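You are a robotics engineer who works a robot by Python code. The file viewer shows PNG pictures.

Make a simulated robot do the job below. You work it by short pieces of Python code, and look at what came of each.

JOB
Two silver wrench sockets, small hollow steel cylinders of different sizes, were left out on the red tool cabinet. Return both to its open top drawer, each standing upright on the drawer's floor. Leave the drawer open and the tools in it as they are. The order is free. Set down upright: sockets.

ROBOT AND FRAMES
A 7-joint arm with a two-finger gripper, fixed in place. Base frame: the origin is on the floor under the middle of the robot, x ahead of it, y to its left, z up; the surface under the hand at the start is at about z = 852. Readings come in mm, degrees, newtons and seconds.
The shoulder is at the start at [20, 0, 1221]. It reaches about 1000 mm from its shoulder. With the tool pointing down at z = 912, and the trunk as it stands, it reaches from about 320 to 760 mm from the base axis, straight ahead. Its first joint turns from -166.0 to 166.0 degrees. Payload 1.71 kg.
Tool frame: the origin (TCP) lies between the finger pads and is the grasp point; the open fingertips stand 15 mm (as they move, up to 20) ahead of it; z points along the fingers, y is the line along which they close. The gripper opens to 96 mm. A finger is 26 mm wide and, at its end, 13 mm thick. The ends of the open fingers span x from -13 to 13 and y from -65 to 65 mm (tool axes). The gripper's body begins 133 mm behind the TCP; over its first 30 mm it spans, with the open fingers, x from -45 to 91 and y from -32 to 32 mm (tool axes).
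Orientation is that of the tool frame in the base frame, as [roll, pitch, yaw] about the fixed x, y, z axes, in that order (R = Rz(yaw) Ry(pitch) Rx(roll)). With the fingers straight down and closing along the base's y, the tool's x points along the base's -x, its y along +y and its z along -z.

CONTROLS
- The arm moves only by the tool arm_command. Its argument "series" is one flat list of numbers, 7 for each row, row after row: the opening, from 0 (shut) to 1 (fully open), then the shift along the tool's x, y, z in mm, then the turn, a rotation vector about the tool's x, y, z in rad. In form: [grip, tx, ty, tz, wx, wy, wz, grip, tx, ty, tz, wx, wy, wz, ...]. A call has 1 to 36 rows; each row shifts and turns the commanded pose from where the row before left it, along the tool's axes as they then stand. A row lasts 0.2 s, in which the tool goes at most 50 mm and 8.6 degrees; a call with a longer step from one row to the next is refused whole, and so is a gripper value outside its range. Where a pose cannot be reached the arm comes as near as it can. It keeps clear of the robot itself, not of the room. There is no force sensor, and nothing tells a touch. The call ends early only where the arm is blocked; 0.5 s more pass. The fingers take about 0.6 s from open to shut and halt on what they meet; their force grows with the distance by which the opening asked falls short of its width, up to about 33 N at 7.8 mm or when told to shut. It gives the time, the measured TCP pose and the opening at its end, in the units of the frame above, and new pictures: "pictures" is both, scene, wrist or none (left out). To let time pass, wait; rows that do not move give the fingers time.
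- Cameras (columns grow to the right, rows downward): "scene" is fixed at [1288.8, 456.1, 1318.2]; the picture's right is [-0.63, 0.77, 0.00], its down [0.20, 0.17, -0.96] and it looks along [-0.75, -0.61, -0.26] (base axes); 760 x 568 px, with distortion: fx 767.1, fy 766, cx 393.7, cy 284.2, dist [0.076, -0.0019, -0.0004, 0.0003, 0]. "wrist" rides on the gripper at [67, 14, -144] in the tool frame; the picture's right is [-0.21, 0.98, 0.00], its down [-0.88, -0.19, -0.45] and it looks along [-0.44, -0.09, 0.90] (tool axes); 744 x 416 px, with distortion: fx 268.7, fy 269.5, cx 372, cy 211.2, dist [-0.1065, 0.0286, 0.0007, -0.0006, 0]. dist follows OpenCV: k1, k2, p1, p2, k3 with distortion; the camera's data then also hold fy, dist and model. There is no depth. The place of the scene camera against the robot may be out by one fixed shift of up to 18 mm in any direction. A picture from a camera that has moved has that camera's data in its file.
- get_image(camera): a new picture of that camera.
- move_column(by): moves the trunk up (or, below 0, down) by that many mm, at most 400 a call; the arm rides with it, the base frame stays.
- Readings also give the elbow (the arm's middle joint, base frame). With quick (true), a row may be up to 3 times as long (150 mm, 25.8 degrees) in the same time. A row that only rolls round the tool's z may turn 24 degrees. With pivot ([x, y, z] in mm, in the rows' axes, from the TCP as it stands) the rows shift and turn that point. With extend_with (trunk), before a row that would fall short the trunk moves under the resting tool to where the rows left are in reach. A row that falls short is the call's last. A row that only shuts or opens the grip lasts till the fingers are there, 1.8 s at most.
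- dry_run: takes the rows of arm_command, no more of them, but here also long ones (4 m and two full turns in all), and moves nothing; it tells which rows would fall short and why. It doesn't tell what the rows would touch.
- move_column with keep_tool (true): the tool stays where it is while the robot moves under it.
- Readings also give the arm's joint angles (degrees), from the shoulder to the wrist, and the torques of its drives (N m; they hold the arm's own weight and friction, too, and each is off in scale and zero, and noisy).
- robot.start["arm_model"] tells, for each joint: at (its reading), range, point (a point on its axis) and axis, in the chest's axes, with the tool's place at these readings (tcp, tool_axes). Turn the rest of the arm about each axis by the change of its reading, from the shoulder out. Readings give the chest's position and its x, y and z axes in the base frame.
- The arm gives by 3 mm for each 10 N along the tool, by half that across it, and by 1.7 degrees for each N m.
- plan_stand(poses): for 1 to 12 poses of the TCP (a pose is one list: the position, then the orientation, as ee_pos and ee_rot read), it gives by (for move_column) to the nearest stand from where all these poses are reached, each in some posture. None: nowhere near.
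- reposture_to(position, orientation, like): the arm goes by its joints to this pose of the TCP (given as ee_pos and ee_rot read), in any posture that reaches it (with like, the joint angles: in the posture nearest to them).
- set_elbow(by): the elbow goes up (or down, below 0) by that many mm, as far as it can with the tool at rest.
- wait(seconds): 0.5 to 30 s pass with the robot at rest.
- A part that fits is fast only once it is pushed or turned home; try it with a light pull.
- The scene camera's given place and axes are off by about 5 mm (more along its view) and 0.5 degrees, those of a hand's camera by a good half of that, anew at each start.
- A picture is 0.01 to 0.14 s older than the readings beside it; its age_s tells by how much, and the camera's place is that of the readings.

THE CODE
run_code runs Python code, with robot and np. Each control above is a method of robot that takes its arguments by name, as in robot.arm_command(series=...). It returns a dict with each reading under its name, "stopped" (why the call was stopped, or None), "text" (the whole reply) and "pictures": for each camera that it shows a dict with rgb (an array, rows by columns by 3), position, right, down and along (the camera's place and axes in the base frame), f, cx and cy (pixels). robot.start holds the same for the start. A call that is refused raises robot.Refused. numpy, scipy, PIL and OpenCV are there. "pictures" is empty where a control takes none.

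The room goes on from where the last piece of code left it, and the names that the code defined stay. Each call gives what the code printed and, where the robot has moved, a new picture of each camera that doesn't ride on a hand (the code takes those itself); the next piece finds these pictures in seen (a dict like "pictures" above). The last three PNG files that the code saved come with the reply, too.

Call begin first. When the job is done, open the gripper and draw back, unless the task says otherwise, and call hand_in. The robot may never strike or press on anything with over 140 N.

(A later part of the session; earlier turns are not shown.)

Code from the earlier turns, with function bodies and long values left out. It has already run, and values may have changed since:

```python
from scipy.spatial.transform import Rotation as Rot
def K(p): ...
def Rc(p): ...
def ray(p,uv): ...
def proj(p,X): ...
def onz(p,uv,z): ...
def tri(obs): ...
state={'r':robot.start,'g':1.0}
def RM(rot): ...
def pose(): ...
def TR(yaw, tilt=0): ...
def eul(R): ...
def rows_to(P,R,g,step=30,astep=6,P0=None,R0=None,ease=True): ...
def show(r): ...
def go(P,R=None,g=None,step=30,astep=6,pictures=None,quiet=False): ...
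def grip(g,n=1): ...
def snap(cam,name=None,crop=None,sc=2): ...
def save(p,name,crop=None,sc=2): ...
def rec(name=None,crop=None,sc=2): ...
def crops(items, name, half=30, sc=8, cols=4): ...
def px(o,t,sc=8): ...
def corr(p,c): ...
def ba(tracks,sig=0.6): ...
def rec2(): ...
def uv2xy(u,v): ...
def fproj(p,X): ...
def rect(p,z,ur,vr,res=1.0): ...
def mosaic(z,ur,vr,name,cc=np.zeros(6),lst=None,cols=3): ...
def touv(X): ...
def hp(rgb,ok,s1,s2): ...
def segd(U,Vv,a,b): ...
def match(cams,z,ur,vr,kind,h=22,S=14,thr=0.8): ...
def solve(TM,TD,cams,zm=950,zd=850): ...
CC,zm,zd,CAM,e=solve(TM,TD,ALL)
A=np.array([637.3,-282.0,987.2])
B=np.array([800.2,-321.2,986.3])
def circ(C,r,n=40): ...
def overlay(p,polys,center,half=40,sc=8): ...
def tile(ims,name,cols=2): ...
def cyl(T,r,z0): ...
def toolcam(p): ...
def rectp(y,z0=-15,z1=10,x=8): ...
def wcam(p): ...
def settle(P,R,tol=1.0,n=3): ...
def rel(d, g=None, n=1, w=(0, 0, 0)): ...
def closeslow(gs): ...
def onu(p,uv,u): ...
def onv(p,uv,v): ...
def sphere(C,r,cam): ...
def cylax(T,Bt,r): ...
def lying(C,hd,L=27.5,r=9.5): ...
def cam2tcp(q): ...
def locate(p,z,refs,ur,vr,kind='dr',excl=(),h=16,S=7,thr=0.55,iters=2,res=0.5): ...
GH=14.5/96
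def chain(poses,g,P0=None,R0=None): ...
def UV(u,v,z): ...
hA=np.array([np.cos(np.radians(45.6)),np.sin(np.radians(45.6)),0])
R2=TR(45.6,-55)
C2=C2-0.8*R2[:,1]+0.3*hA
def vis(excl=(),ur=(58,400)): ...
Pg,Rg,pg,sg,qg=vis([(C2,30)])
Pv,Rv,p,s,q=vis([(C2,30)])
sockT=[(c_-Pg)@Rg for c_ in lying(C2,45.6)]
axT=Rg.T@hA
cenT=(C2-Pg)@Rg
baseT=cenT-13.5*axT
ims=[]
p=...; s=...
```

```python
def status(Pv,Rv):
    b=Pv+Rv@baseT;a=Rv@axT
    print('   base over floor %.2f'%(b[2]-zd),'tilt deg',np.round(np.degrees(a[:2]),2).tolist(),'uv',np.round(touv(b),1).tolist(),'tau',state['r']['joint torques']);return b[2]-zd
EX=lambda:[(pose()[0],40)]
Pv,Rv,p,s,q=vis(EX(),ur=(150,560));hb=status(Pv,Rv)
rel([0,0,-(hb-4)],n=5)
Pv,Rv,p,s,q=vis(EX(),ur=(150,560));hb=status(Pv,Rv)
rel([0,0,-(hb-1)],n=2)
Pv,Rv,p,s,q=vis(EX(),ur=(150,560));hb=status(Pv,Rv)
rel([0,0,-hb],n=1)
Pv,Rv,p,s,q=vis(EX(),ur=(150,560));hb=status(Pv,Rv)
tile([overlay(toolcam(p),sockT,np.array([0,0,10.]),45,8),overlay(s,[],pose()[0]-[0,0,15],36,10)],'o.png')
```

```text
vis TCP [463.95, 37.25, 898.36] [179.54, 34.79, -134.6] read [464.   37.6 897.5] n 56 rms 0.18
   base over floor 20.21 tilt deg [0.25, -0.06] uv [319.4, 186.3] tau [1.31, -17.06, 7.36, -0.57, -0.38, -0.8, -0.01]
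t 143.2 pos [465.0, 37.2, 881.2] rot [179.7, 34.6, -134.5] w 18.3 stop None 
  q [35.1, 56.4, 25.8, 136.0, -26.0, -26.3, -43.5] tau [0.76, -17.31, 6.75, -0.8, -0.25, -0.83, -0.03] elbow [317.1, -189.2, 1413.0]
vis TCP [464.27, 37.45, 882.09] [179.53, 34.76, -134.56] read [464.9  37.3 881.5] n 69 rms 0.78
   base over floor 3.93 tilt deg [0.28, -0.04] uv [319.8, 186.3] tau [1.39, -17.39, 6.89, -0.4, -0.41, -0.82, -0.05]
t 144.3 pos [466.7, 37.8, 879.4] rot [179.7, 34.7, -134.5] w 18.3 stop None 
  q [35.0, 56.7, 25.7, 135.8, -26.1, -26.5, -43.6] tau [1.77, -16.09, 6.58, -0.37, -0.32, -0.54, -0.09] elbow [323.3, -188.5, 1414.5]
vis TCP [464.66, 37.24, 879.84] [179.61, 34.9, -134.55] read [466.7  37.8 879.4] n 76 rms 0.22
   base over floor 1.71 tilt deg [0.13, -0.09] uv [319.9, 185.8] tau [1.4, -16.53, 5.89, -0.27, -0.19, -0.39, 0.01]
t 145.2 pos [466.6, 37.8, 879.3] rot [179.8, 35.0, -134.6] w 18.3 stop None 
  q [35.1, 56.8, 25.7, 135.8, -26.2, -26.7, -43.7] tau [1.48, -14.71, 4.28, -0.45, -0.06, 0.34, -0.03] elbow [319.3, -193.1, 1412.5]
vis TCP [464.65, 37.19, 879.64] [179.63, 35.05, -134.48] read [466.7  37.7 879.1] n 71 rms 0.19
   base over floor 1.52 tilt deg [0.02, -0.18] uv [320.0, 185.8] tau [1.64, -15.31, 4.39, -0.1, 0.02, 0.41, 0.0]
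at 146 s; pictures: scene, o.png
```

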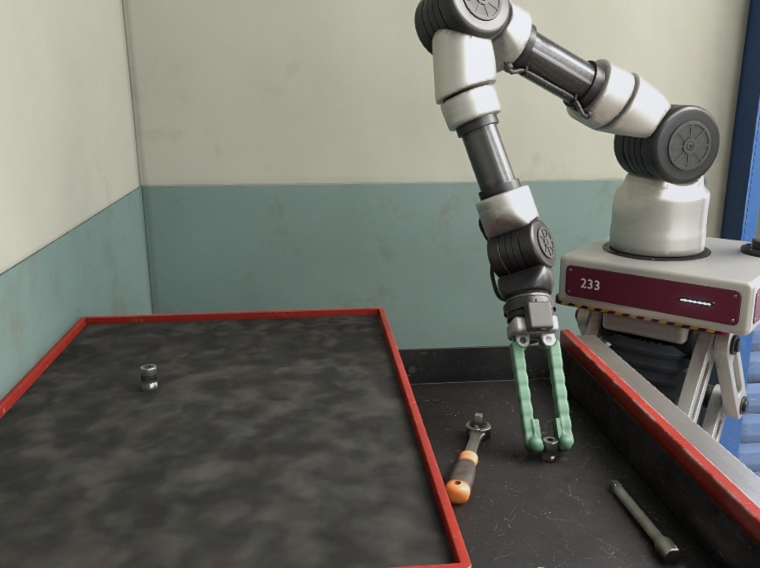

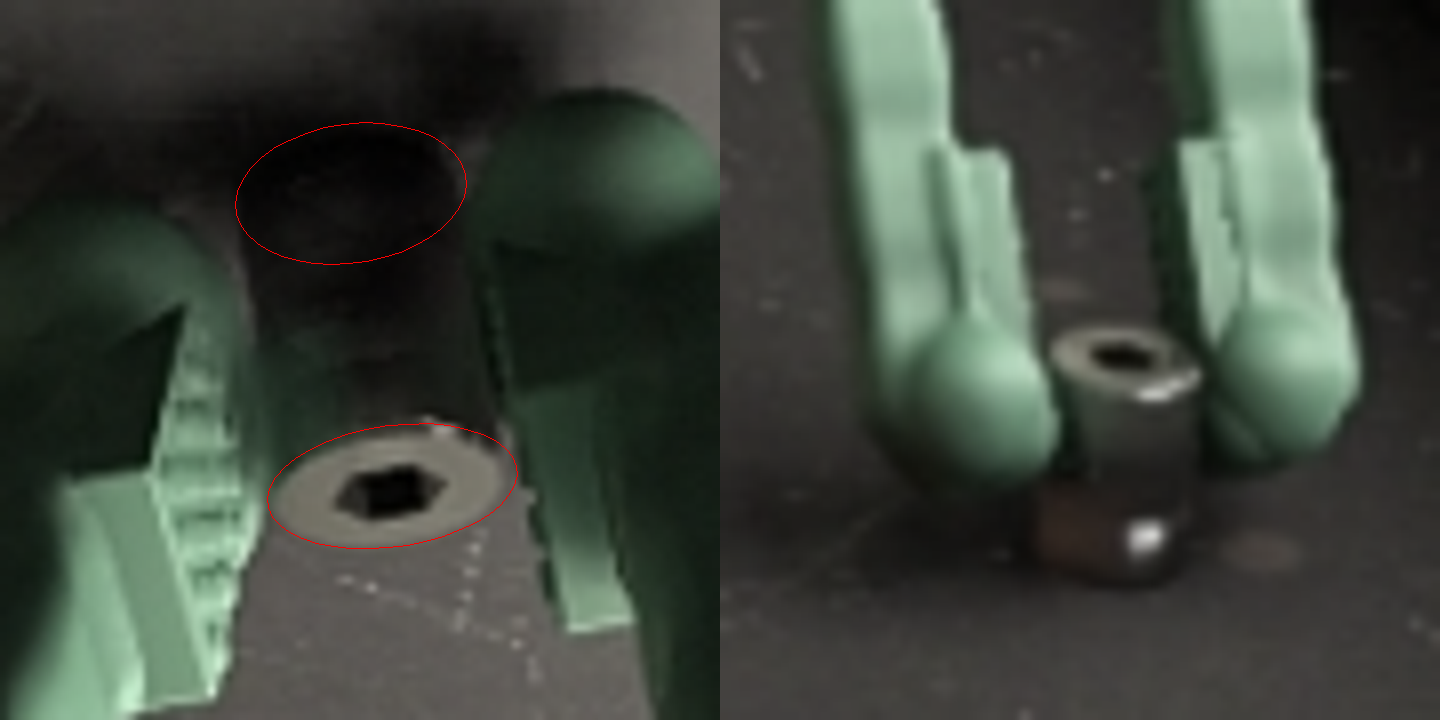

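```python
rel([0,0,1.5],n=2)
closeslow([0.19,0.19,0.225,0.225,0.26,0.3,0.36,0.45,0.45])
Pv,Rv,p,s,q=vis(EX(),ur=(150,560));hb=status(Pv,Rv)
Afin=Pv+Rv@baseT;Afin[2]=zd+27.3
im1=overlay(s,[],Afin-[0,0,10],36,10)
rel(-Rv[:,2]*20+[0,0,10],n=4);rel([0,0,50],n=3)
p,s=rec2()
tile([im1,overlay(s,[],Afin-[0,0,10],36,10),overlay(wcam(p),cyl(Afin,9.5,zd),Afin,45,8)],'o.png',2);print(Afin)
```

```text
t 146.3 pos [466.4, 37.5, 879.1] rot [179.8, 35.0, -134.6] w 18.3 stop None 
  q [35.2, 56.8, 25.7, 135.9, -26.3, -26.7, -43.7] tau [1.59, -15.94, 4.02, 0.13, -0.06, 0.09, -0.03] elbow [319.3, -193.1, 1412.5]
t 148.2 pos [465.4, 36.8, 877.7] rot [179.4, 34.6, -134.5] w 43.9 stop None 
  q [35.3, 56.9, 25.8, 135.5, -26.5, -25.9, -43.5] tau [1.16, -17.43, 6.57, -0.26, -0.32, -0.8, -0.02] elbow [321.6, -190.8, 1409.6]
vis TCP [464.28, 36.82, 878.34] [179.26, 34.73, -134.52] read [465.3  36.8 877.7] n 97 rms 0.2
   base over floor 0.17 tilt deg [0.46, -0.17] uv [319.3, 185.9] tau [1.57, -17.33, 7.15, -0.45, -0.33, -0.71, 0.0]
t 150.0 pos [457.3, 28.0, 904.6] rot [179.4, 34.6, -134.5] w 43.9 stop None 
  q [38.8, 52.7, 28.1, 138.1, -28.0, -23.3, -42.2] tau [1.58, -15.78, 7.32, -0.72, -0.42, -0.64, -0.03] elbow [295.4, -198.8, 1438.8]
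t 151.0 pos [458.1, 28.0, 955.7] rot [179.4, 34.6, -134.6] w 43.9 stop None 
  q [43.4, 45.2, 34.6, 140.1, -28.6, -17.1, -38.0] tau [1.42, -14.86, 7.6, -1.8, -0.33, -0.74, -0.05] elbow [259.0, -193.7, 1481.3]
[471.   44.1 879. ]
at 151 s; pictures: scene, o.png
```

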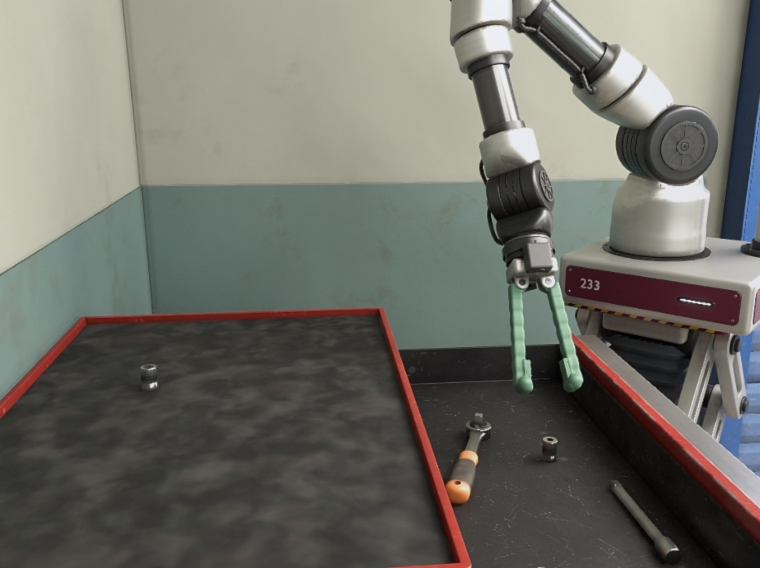

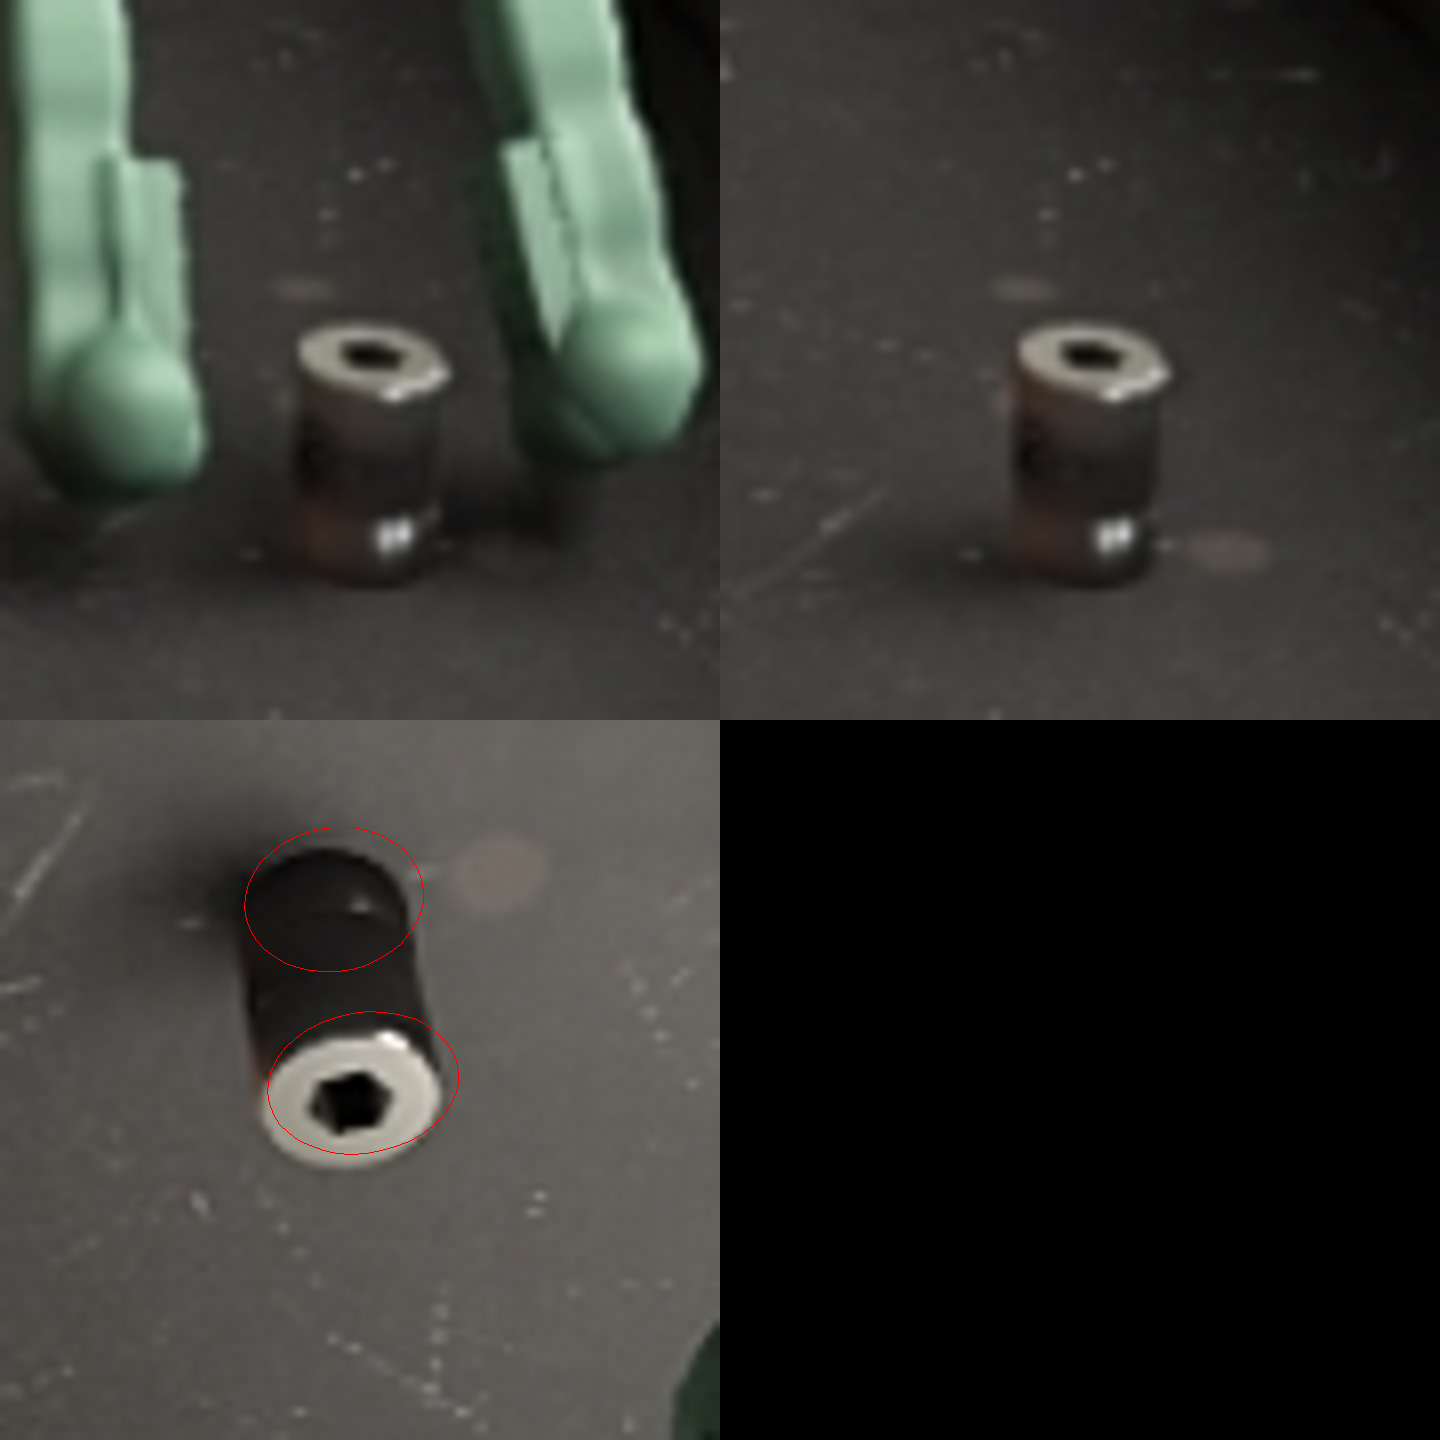

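```python
RB=TR(-22,39)
conB=np.array([B[0],B[1],zm+15.5]);GB=conB-RB@np.array([0,0,11.5]);print(GB)
ps=[([500,30,1060],TR(35,30)),([640,-150,1070],TR(-5,25)),(GB+[0,0,70],RB),(GB,RB)]
print(robot.dry_run(series=chain(ps,0.45))['text'])
for P_,R_ in ps[:3]:
    r=go(P_,R_,0.45,step=30,astep=5)
    if r['stopped']:break
go(GB+[0,0,35],RB,step=12)
MREF=[CAM[i] for i in (2,5,6,9)]
def vism():
    p,s=rec2();q=locate(p,zm,MREF,(100,520),(-440,-120),kind='mat',excl=[(B+[12,-5,0],42),(A,40)],h=20,thr=0.75,res=1.0);return cam2tcp(q)+(p,s,q)
Pv,Rv,p,s,q=vism()
tile([overlay(q,cyl(B,9.5,zm),B-[0,0,10],45,8),overlay(s,[],B+[0,0,15],45,8)],'o.png')
```

```text
[ 793.5 -318.5  984.1]
every row is in reach
t 153.8 pos [498.5, 29.9, 1060.2] rot [-179.7, 30.3, -144.8] w 43.9 stop None 
  q [45.0, 28.2, 45.6, 135.0, -17.3, 0.1, -25.2] tau [1.75, -11.89, 6.68, -4.38, -0.12, -0.83, 0.0] elbow [189.7, -130.3, 1562.3]
t 156.5 pos [638.5, -149.4, 1070.8] rot [179.8, 24.8, 175.1] w 43.9 stop None 
  q [25.9, 34.0, 13.5, 104.4, -8.0, 17.1, -4.3] tau [0.94, -18.23, 3.24, -6.48, -0.19, -0.91, 0.07] elbow [255.5, -102.7, 1534.7]
t 159.1 pos [794.3, -320.5, 1054.9] rot [180.0, 39.1, 157.9] w 43.9 stop None 
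  q [25.3, 55.3, 4.0, 68.0, -5.7, 16.9, 2.9] tau [1.1, -25.69, 1.83, -7.24, -0.13, -1.28, 0.04] elbow [341.6, -149.5, 1420.3]
t 160.5 pos [793.0, -316.0, 1018.5] rot [180.0, 39.1, 157.9] w 43.9 stop None 
  q [24.7, 58.0, 3.2, 69.0, -5.8, 13.2, 3.4] tau [1.29, -26.19, 1.96, -7.64, -0.06, -1.25, 0.01] elbow [348.7, -147.6, 1402.5]
vis TCP [792.44, -317.06, 1019.25] [180.0, 39.12, 157.9] read [ 792.8 -316.3 1018.8] n 314 rms 0.23
at 161 s; pictures: scene, o.png
```

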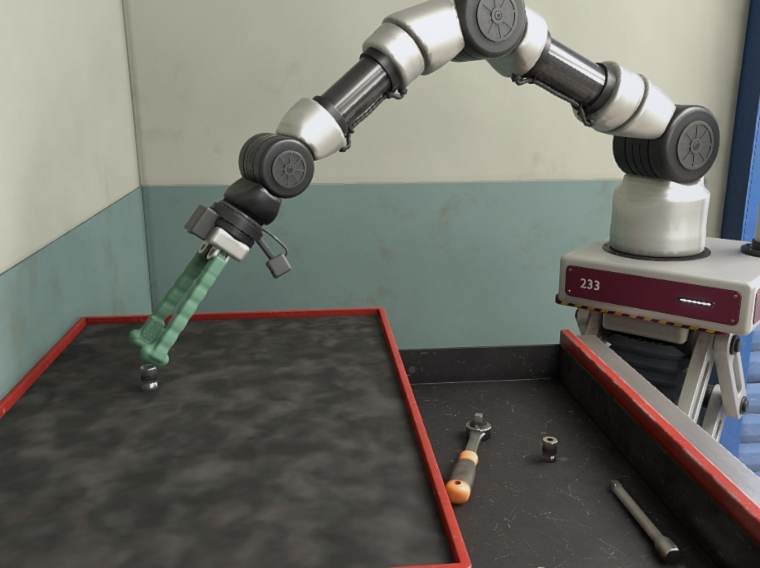

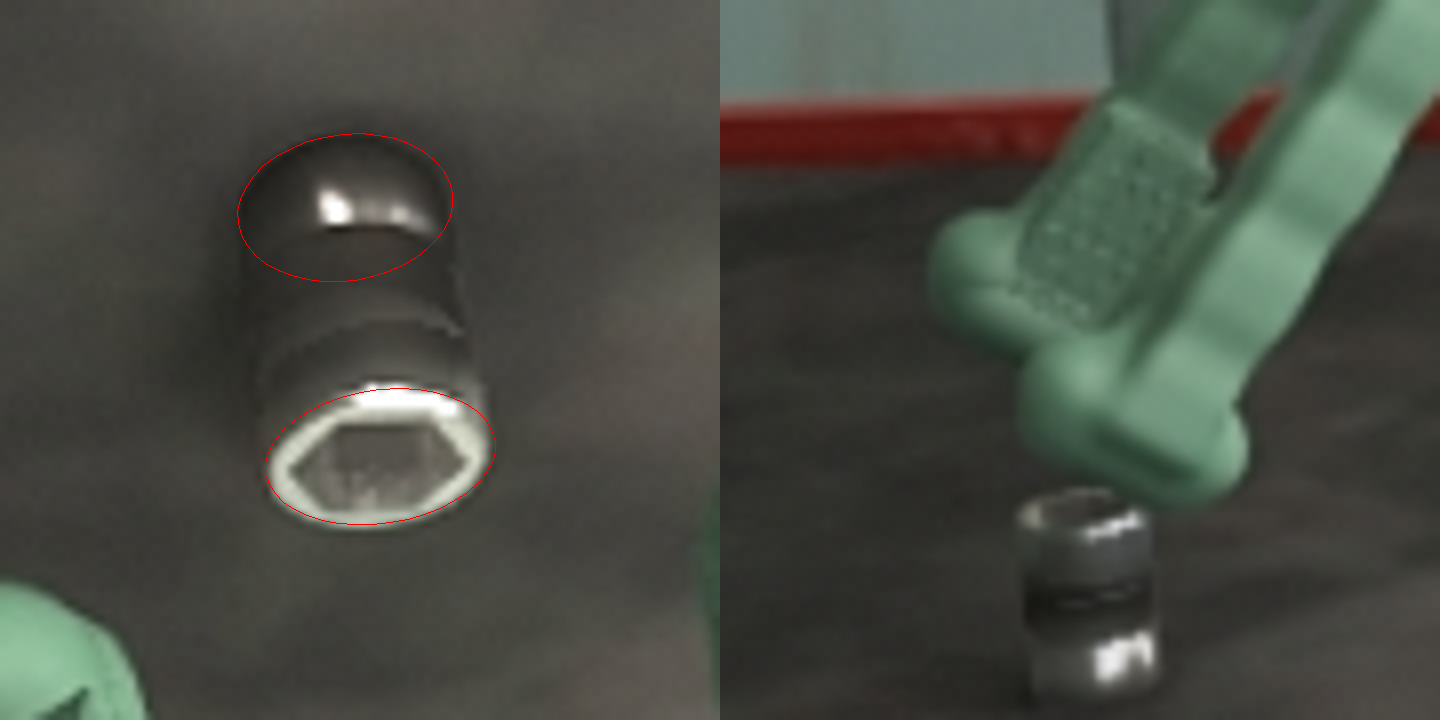

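```python
hB=np.array([np.cos(np.radians(-22)),np.sin(np.radians(-22)),0])
GB2=GB+1.7*hB
rel(GB2+[0,0,6]-Pv,n=6)
Pv,Rv,p,s,q=vism()
rel(GB2-Pv,n=2)
Pv,Rv,p,s,q=vism();print(GB2,(conB-Pv)@Rv)
tile([overlay(q,cyl(B,9.5,zm),B-[0,0,10],60,6),overlay(s,[],B+[0,0,5],45,8)],'o.png')
```

```text
t 162.5 pos [796.5, -320.4, 989.5] rot [180.0, 39.1, 157.9] w 43.9 stop None 
  q [24.7, 61.3, 3.2, 67.4, -5.8, 11.5, 3.3] tau [0.84, -26.32, 2.06, -7.15, -0.08, -1.28, 0.01] elbow [358.6, -157.3, 1379.9]
vis TCP [795.25, -320.67, 989.19] [179.99, 39.1, 157.9] read [ 796.4 -320.9  989.7] n 307 rms 0.36
t 164.0 pos [795.8, -319.5, 984.7] rot [180.0, 39.1, 157.9] w 43.9 stop None 
  q [24.6, 61.7, 3.0, 67.6, -5.8, 10.9, 3.4] tau [0.92, -25.8, 2.22, -7.31, -0.12, -1.06, -0.02] elbow [358.3, -153.4, 1377.5]
vis TCP [794.86, -319.2, 984.03] [179.97, 39.12, 157.9] read [ 795.7 -319.5  984.7] n 303 rms 0.39
[ 795.1 -319.1  984.1] [ 1.2  0.2 10.5]
at 164 s; pictures: scene, o.png
```

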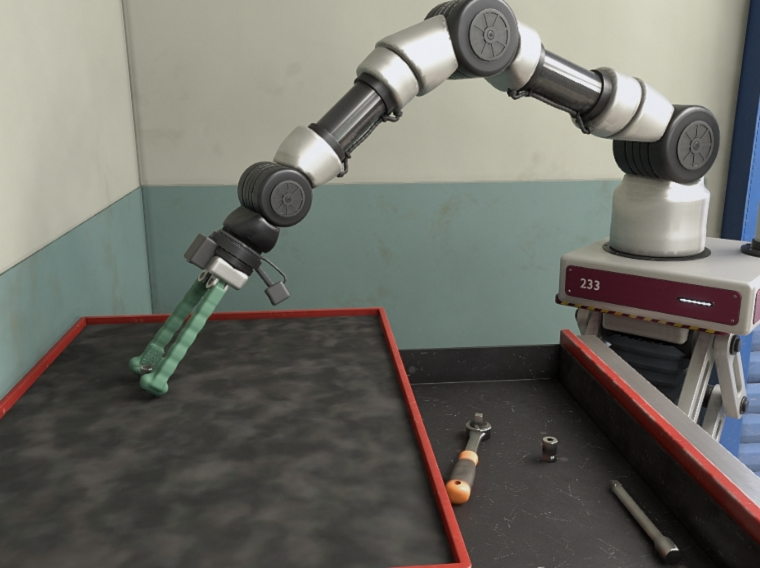

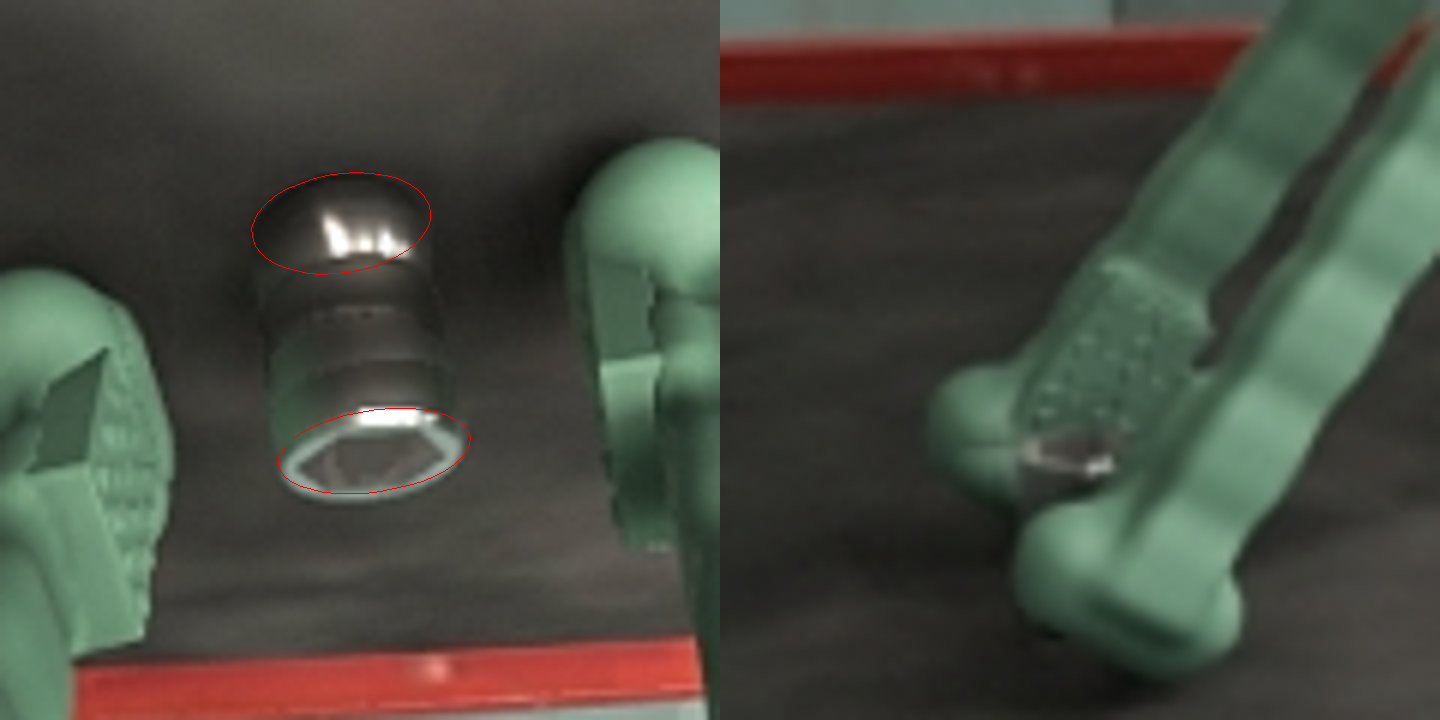

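```python
closeslow([0.36,0.3,0.26,0.225,0.19,GH,GH,GH])
Pg,Rg,pg,sg,qg=vism()
axT=Rg.T@np.array([0,0,1.]);baseT=(np.array([B[0],B[1],zm])-Pg)@Rg;baseT[1]=0;print(baseT,axT*100)
sockT=cylax(baseT+27.2*axT,baseT,9.5)
rel([0,0,20],n=5)
p,s=rec2();print(state['r']['grip_width'])
tile([overlay(toolcam(pg),sockT,np.array([0,0,10.]),45,8),overlay(toolcam(p),sockT,np.array([0,0,10.]),45,8),overlay(sg,[],B+[0,0,5],45,8),overlay(s,[],B+[0,0,5],45,8)],'o.png')
```

```text
t 167.6 pos [795.3, -318.1, 983.3] rot [-179.4, 39.1, 158.3] w 18.2 stop None 
  q [24.1, 61.6, 2.3, 67.7, -5.9, 10.9, 3.7] tau [1.23, -25.62, 1.87, -6.66, -0.04, -1.15, 0.02] elbow [361.2, -148.5, 1378.4]
vis TCP [794.93, -318.16, 984.45] [-179.43, 39.08, 158.36] read [ 795.4 -318.   983.3] n 340 rms 0.39
[11.  0. 23.] [-63.   -0.8 -77.6]
t 169.5 pos [795.2, -316.8, 1004.6] rot [-179.4, 39.1, 158.4] w 18.2 stop None 
  q [24.1, 59.6, 2.5, 68.2, -5.8, 12.4, 3.5] tau [1.42, -25.82, 1.91, -7.02, -0.15, -1.26, -0.01] elbow [355.9, -148.2, 1393.0]
18.2
at 170 s; pictures: scene, o.png
```

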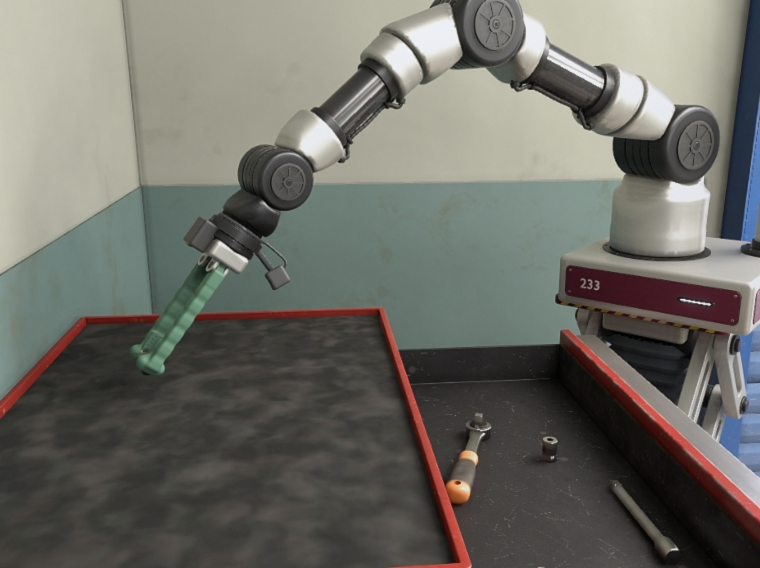

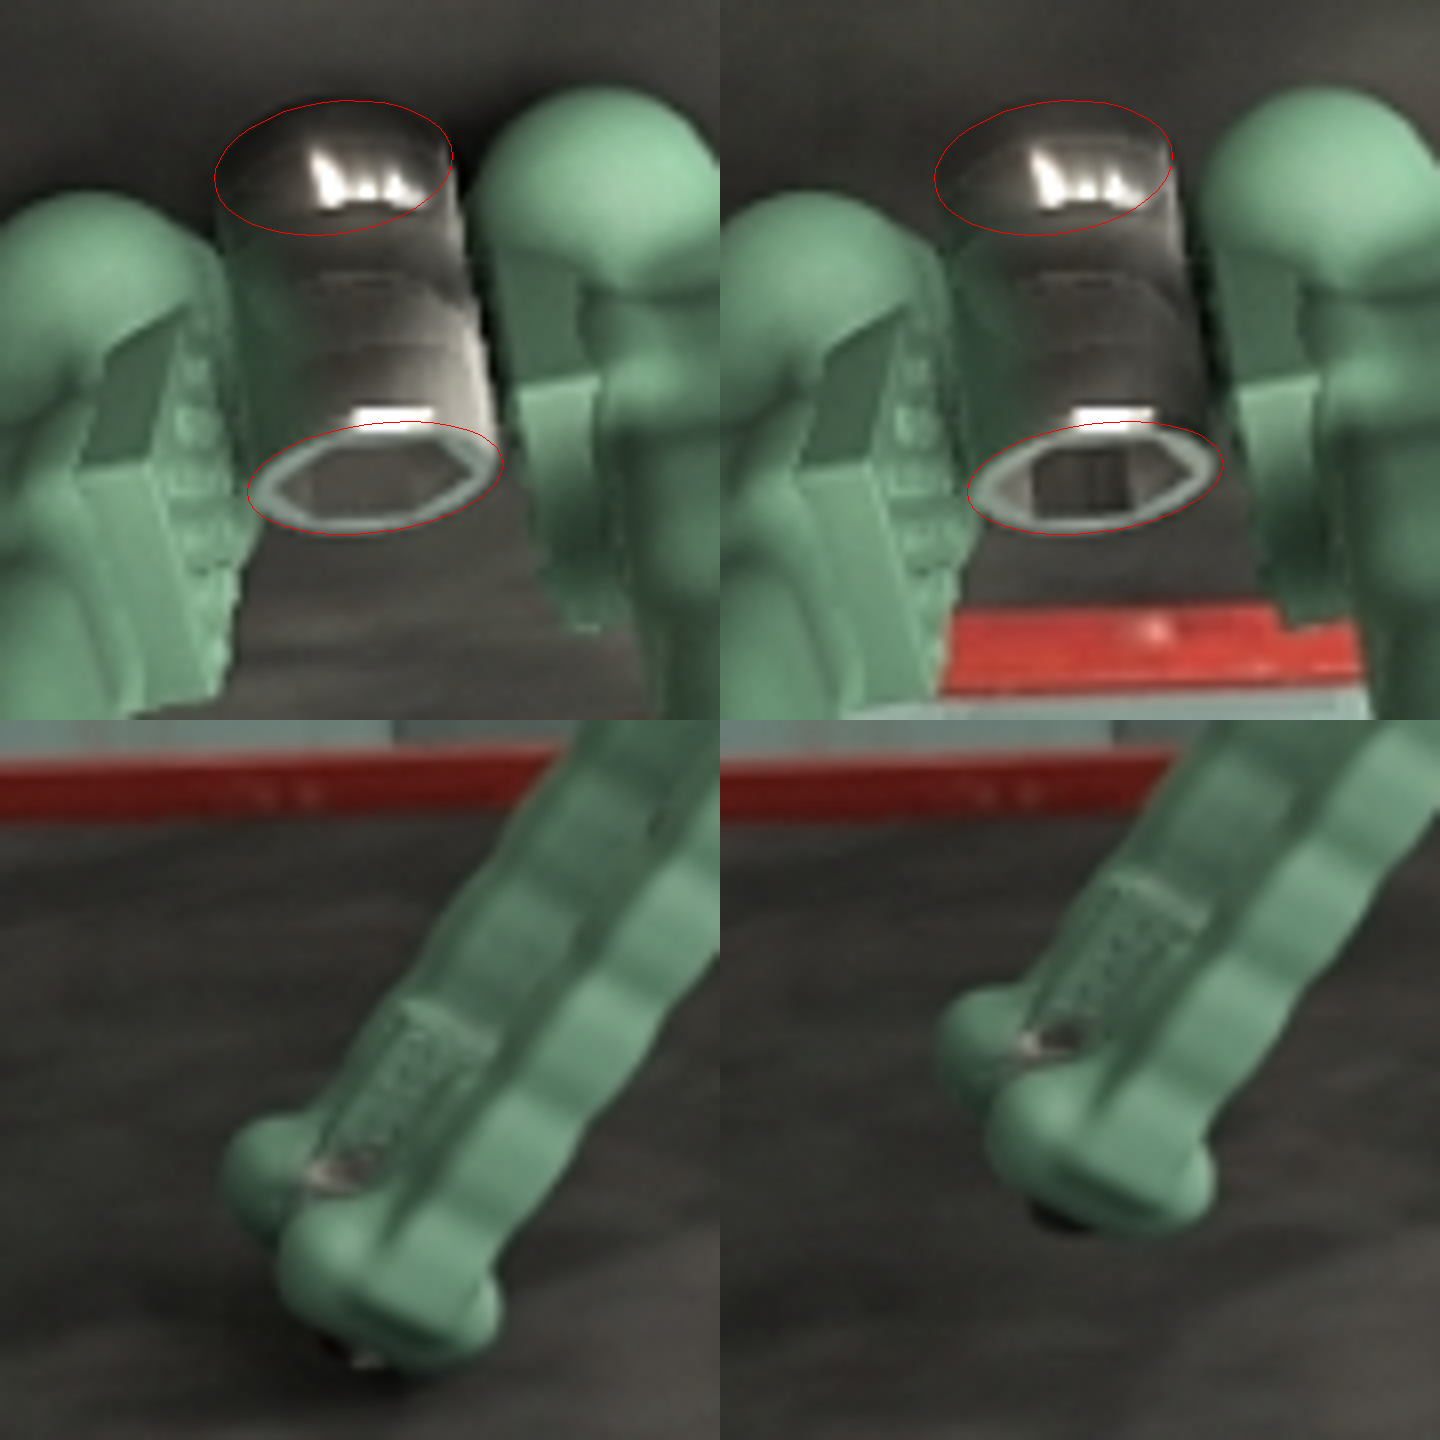

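```python
legs=[(UV(380,-210,1012),TR(-8,39)),(UV(490,-90,1012),TR(10,39)),(UV(505,40,1012),TR(28,39)),(UV(505,140,1012),TR(45,39))]
print(robot.dry_run(series=chain(legs+[(UV(505,140,876),TR(45,39))],GH))['text'])
ims=[]
for P_,R_ in legs:
    r=go(P_,R_,step=11,astep=2)
    p,s=rec2();ims.append(overlay(toolcam(p),sockT,np.array([0,0,10.]),40,6))
    if r['stopped'] or state['r']['grip_width']<16.5: break
tile(ims,'o.png',2);save(p,'w.png')
```

```text
every row is in reach
t 173.1 pos [797.4, -191.5, 1012.6] rot [179.7, 39.4, 171.5] w 18.2 stop None 
  q [21.6, 54.2, 9.9, 79.9, -8.3, 6.6, -2.4] tau [1.5, -23.96, 4.31, -7.09, -0.11, -1.19, -0.07] elbow [345.4, -122.0, 1424.7]
t 177.5 pos [786.1, -27.2, 1010.4] rot [-180.0, 38.5, -170.0] w 18.2 stop None 
  q [15.9, 51.9, 16.9, 87.1, -12.2, 4.5, -8.0] tau [0.91, -23.7, 4.69, -6.38, 0.02, -1.35, 0.0] elbow [351.0, -81.1, 1437.6]
t 181.0 pos [703.8, 72.8, 1012.6] rot [179.6, 38.9, -152.0] w 18.2 stop None 
  q [20.7, 47.7, 28.9, 103.3, -18.5, -1.6, -16.5] tau [1.25, -19.96, 8.32, -5.45, -0.19, -1.05, -0.08] elbow [323.3, -94.1, 1467.6]
t 184.4 pos [635.2, 146.6, 1011.9] rot [-179.6, 39.1, -134.6] w 18.2 stop None 
  q [24.4, 47.4, 38.4, 112.1, -25.2, -2.0, -23.4] tau [1.42, -18.63, 9.41, -5.01, -0.21, -1.0, -0.09] elbow [318.9, -111.1, 1472.3]
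at 185 s; pictures: scene, o.png, w.png
```

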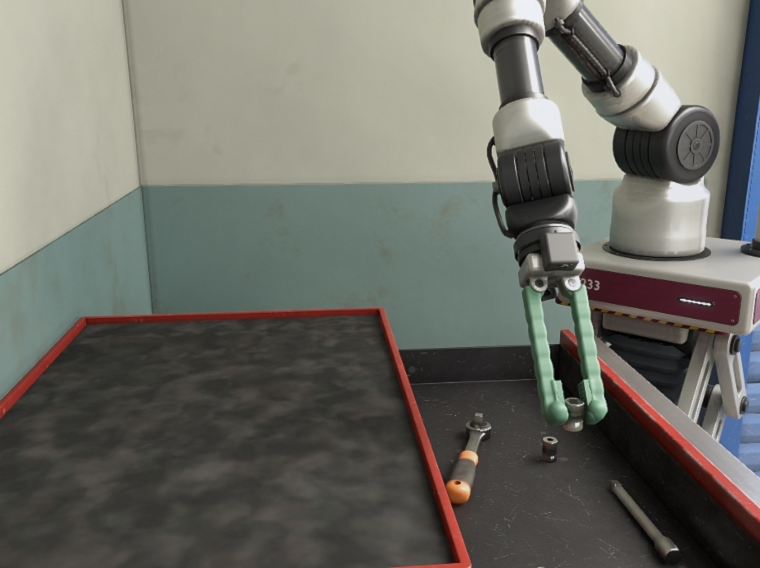

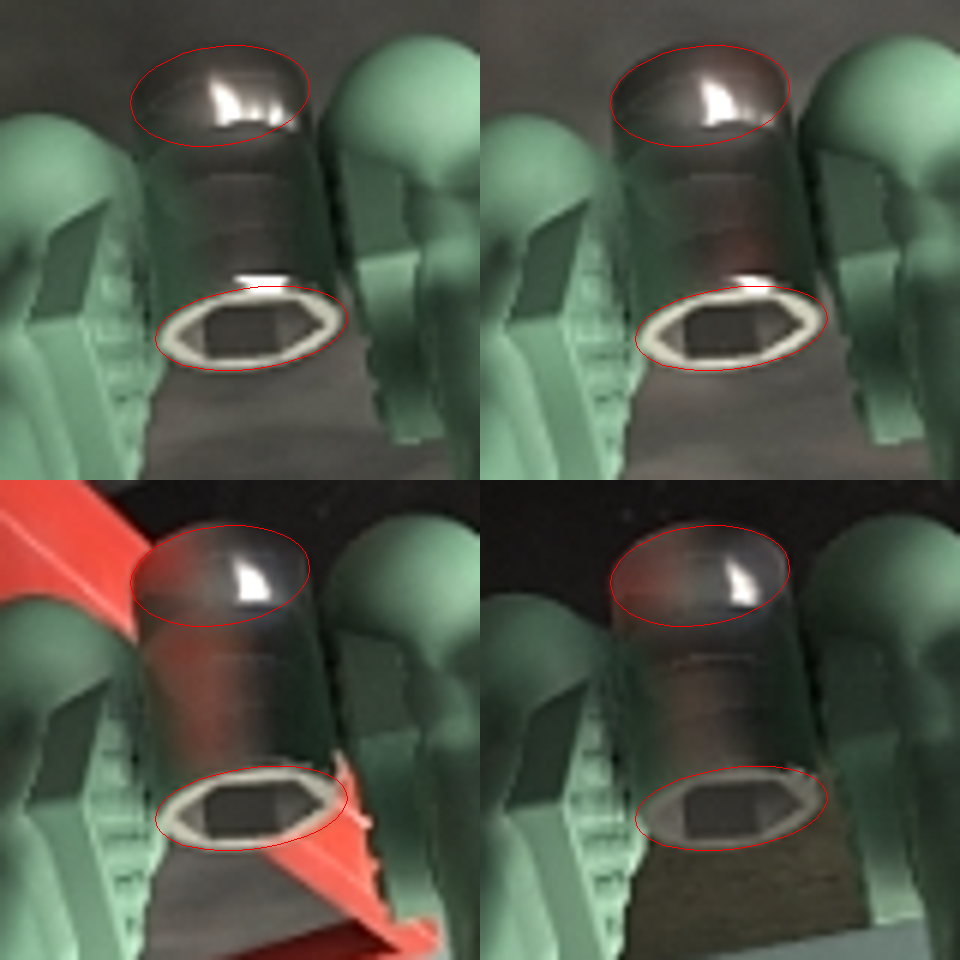

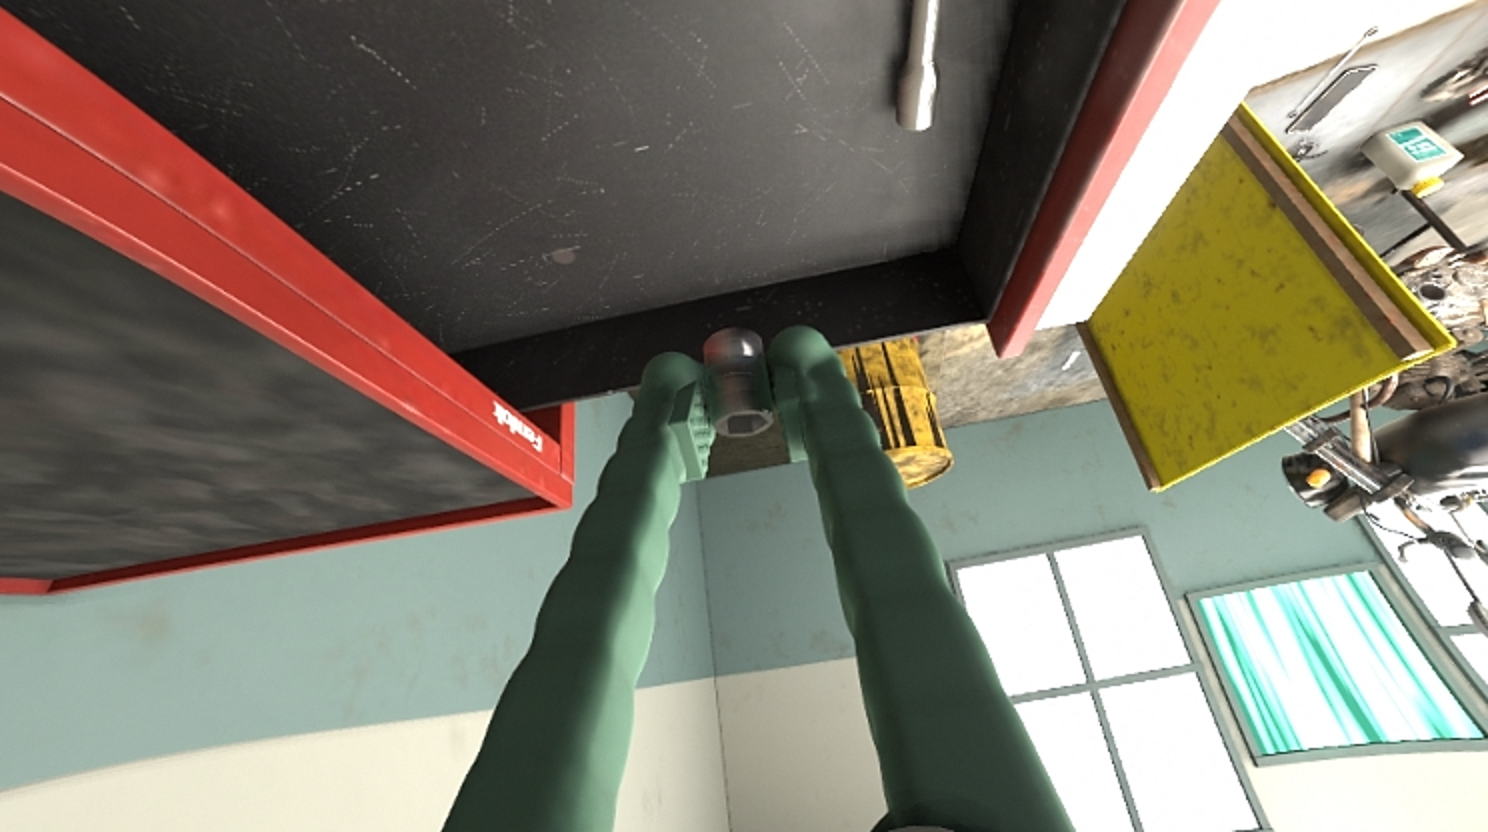

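```python
R3=Rot.from_euler('z',67,degrees=True).as_matrix()@Rg
go(UV(505,140,935),R3,step=10)
if state['r']['grip_width']>16.5:
    go(UV(505,140,895),R3,step=8)
UR=(380,650)
Pv,Rv,p,s,q=vis(EX(),ur=UR);hb=status(Pv,Rv)
rel([0,0,-(hb-4)],n=5)
Pv,Rv,p,s,q=vis(EX(),ur=UR);hb=status(Pv,Rv);t0=np.array(state['r']['joint torques'])
tile([overlay(toolcam(p),sockT,np.array([0,0,10.]),45,8),overlay(s,[],pose()[0]-[0,0,15],36,10)],'o.png')
```

```text
t 187.3 pos [633.7, 143.3, 936.6] rot [-179.2, 39.0, -134.9] w 18.2 stop None 
  q [19.1, 54.9, 30.5, 111.2, -25.6, -10.8, -25.3] tau [1.25, -20.22, 8.96, -3.68, -0.19, -1.06, -0.04] elbow [357.7, -98.0, 1422.3]
t 189.1 pos [634.7, 146.6, 893.3] rot [-179.1, 39.4, -134.4] w 18.2 stop None 
  q [17.6, 60.2, 28.3, 109.0, -26.5, -14.1, -26.8] tau [0.94, -20.81, 8.12, -3.3, -0.22, -1.07, -0.02] elbow [375.2, -92.5, 1390.0]
vis TCP [633.98, 146.25, 894.2] [-179.31, 39.49, -134.43] read [634.7 146.5 893.4] n 78 rms 0.48
   base over floor 17.73 tilt deg [-0.35, -0.23] uv [512.5, 140.9] tau [1.59, -21.01, 8.72, -3.21, -0.24, -1.05, -0.03]
t 191.0 pos [634.3, 144.2, 880.2] rot [-179.1, 39.4, -134.4] w 18.2 stop None 
  q [17.3, 61.9, 27.6, 108.4, -26.7, -15.2, -27.3] tau [1.02, -21.04, 8.49, -3.25, -0.15, -1.2, -0.01] elbow [381.0, -93.6, 1380.2]
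vis TCP [633.22, 145.33, 880.26] [-179.33, 39.46, -134.43] read [634.3 144.3 880.3] n 75 rms 0.2
   base over floor 3.79 tilt deg [-0.31, -0.22] uv [511.4, 140.8] tau [1.41, -20.84, 8.77, -3.0, -0.16, -1.17, 0.0]
at 191 s; pictures: scene, o.png
```

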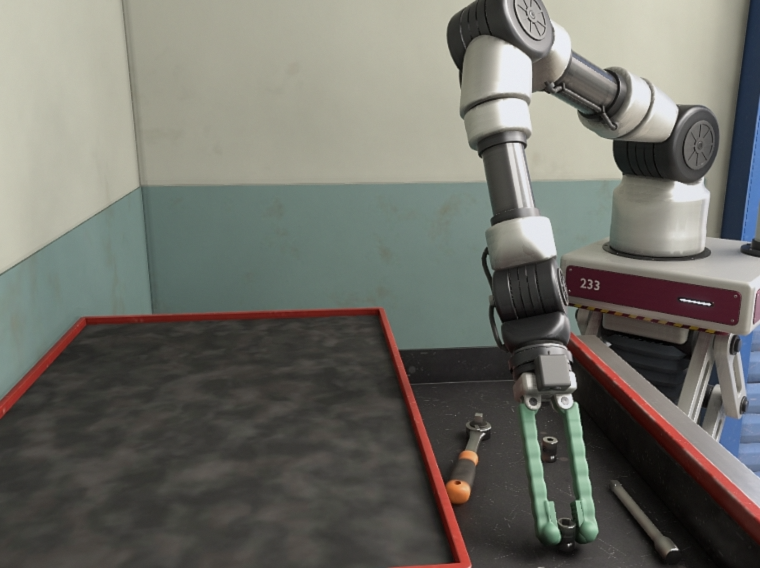

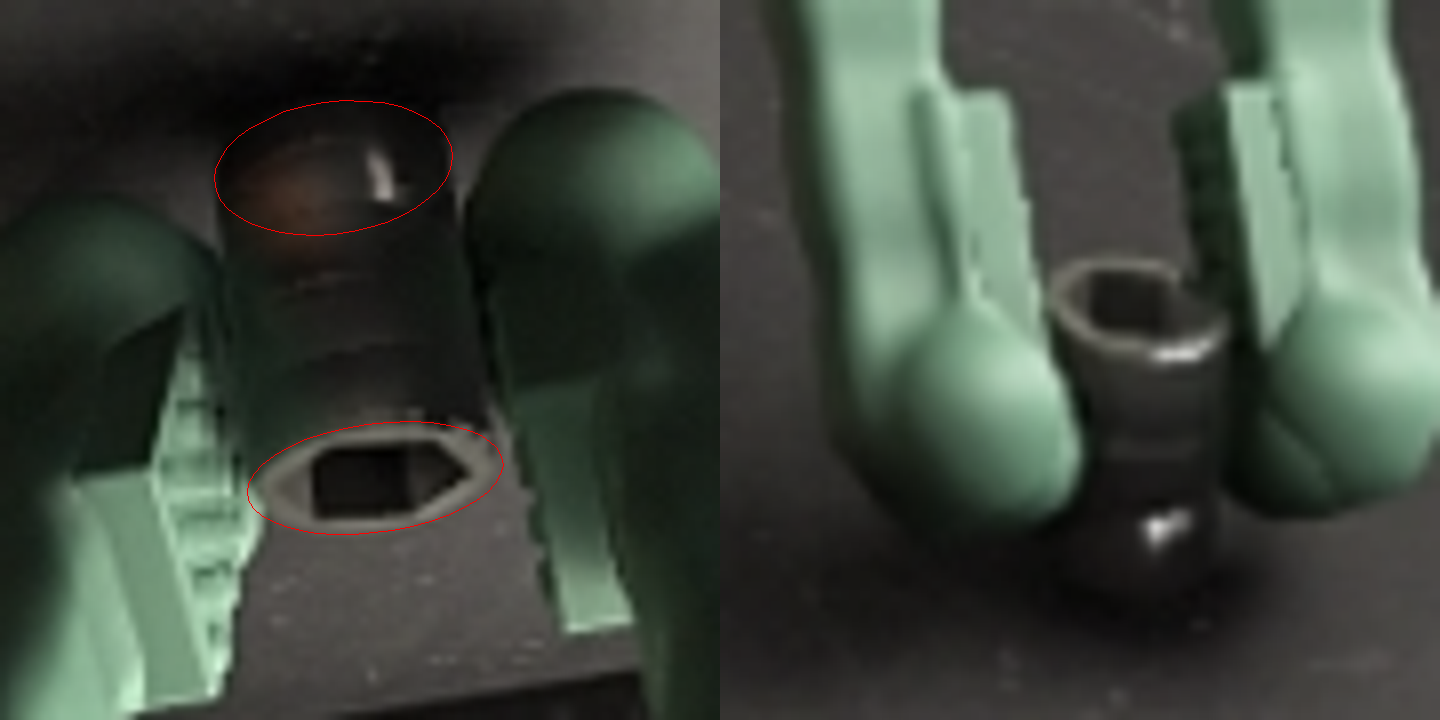

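```python
for d in (2,1,1,0.8,0.8):
    rel([0,0,-d],n=1)
    Pv,Rv,p,s,q=vis(EX(),ur=UR);hb=status(Pv,Rv)
    if state['r']['joint torques'][5]>-0.8: print('contact');break
tile([overlay(toolcam(p),sockT,np.array([0,0,10.]),45,8),overlay(s,[],pose()[0]-[0,0,15],36,10)],'o.png')
```

```text
t 191.9 pos [633.8, 145.0, 877.7] rot [-179.1, 39.4, -134.4] w 18.2 stop None 
  q [17.3, 62.2, 27.6, 108.2, -26.9, -15.2, -27.3] tau [1.08, -20.82, 8.36, -3.22, -0.17, -1.21, -0.03] elbow [382.6, -92.4, 1376.6]
vis TCP [633.67, 144.76, 878.17] [-179.35, 39.48, -134.45] read [633.7 145.1 877.8] n 74 rms 0.2
   base over floor 1.70 tilt deg [-0.32, -0.24] uv [511.3, 140.1] tau [1.25, -21.31, 8.76, -3.0, -0.23, -1.08, 0.03]
t 192.9 pos [634.3, 144.9, 878.9] rot [-179.1, 39.4, -134.4] w 18.2 stop None 
  q [17.2, 62.3, 27.4, 108.2, -26.8, -15.3, -27.4] tau [0.8, -21.01, 8.65, -3.05, -0.18, -1.23, -0.07] elbow [382.8, -91.2, 1377.4]
vis TCP [633.52, 144.97, 877.03] [-179.3, 39.49, -134.46] read [634.3 144.9 878.9] n 74 rms 0.21
   base over floor 0.57 tilt deg [-0.35, -0.23] uv [511.3, 140.4] tau [1.03, -21.03, 8.9, -2.92, -0.23, -1.04, -0.05]
t 194.3 pos [634.0, 145.5, 876.2] rot [-179.1, 39.4, -134.4] w 18.2 stop None 
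  q [17.1, 62.4, 27.4, 108.0, -26.8, -15.4, -27.4] tau [1.3, -20.39, 8.16, -2.64, -0.24, -0.74, -0.01] elbow [383.7, -93.4, 1376.3]
vis TCP [633.99, 145.73, 876.47] [-179.29, 39.54, -134.43] read [633.9 145.4 876.2] n 77 rms 0.2
   base over floor 0.01 tilt deg [-0.39, -0.25] uv [512.2, 140.5] tau [1.55, -20.62, 7.93, -2.82, -0.14, -0.66, -0.02]
contact
at 195 s; pictures: scene, o.png
```

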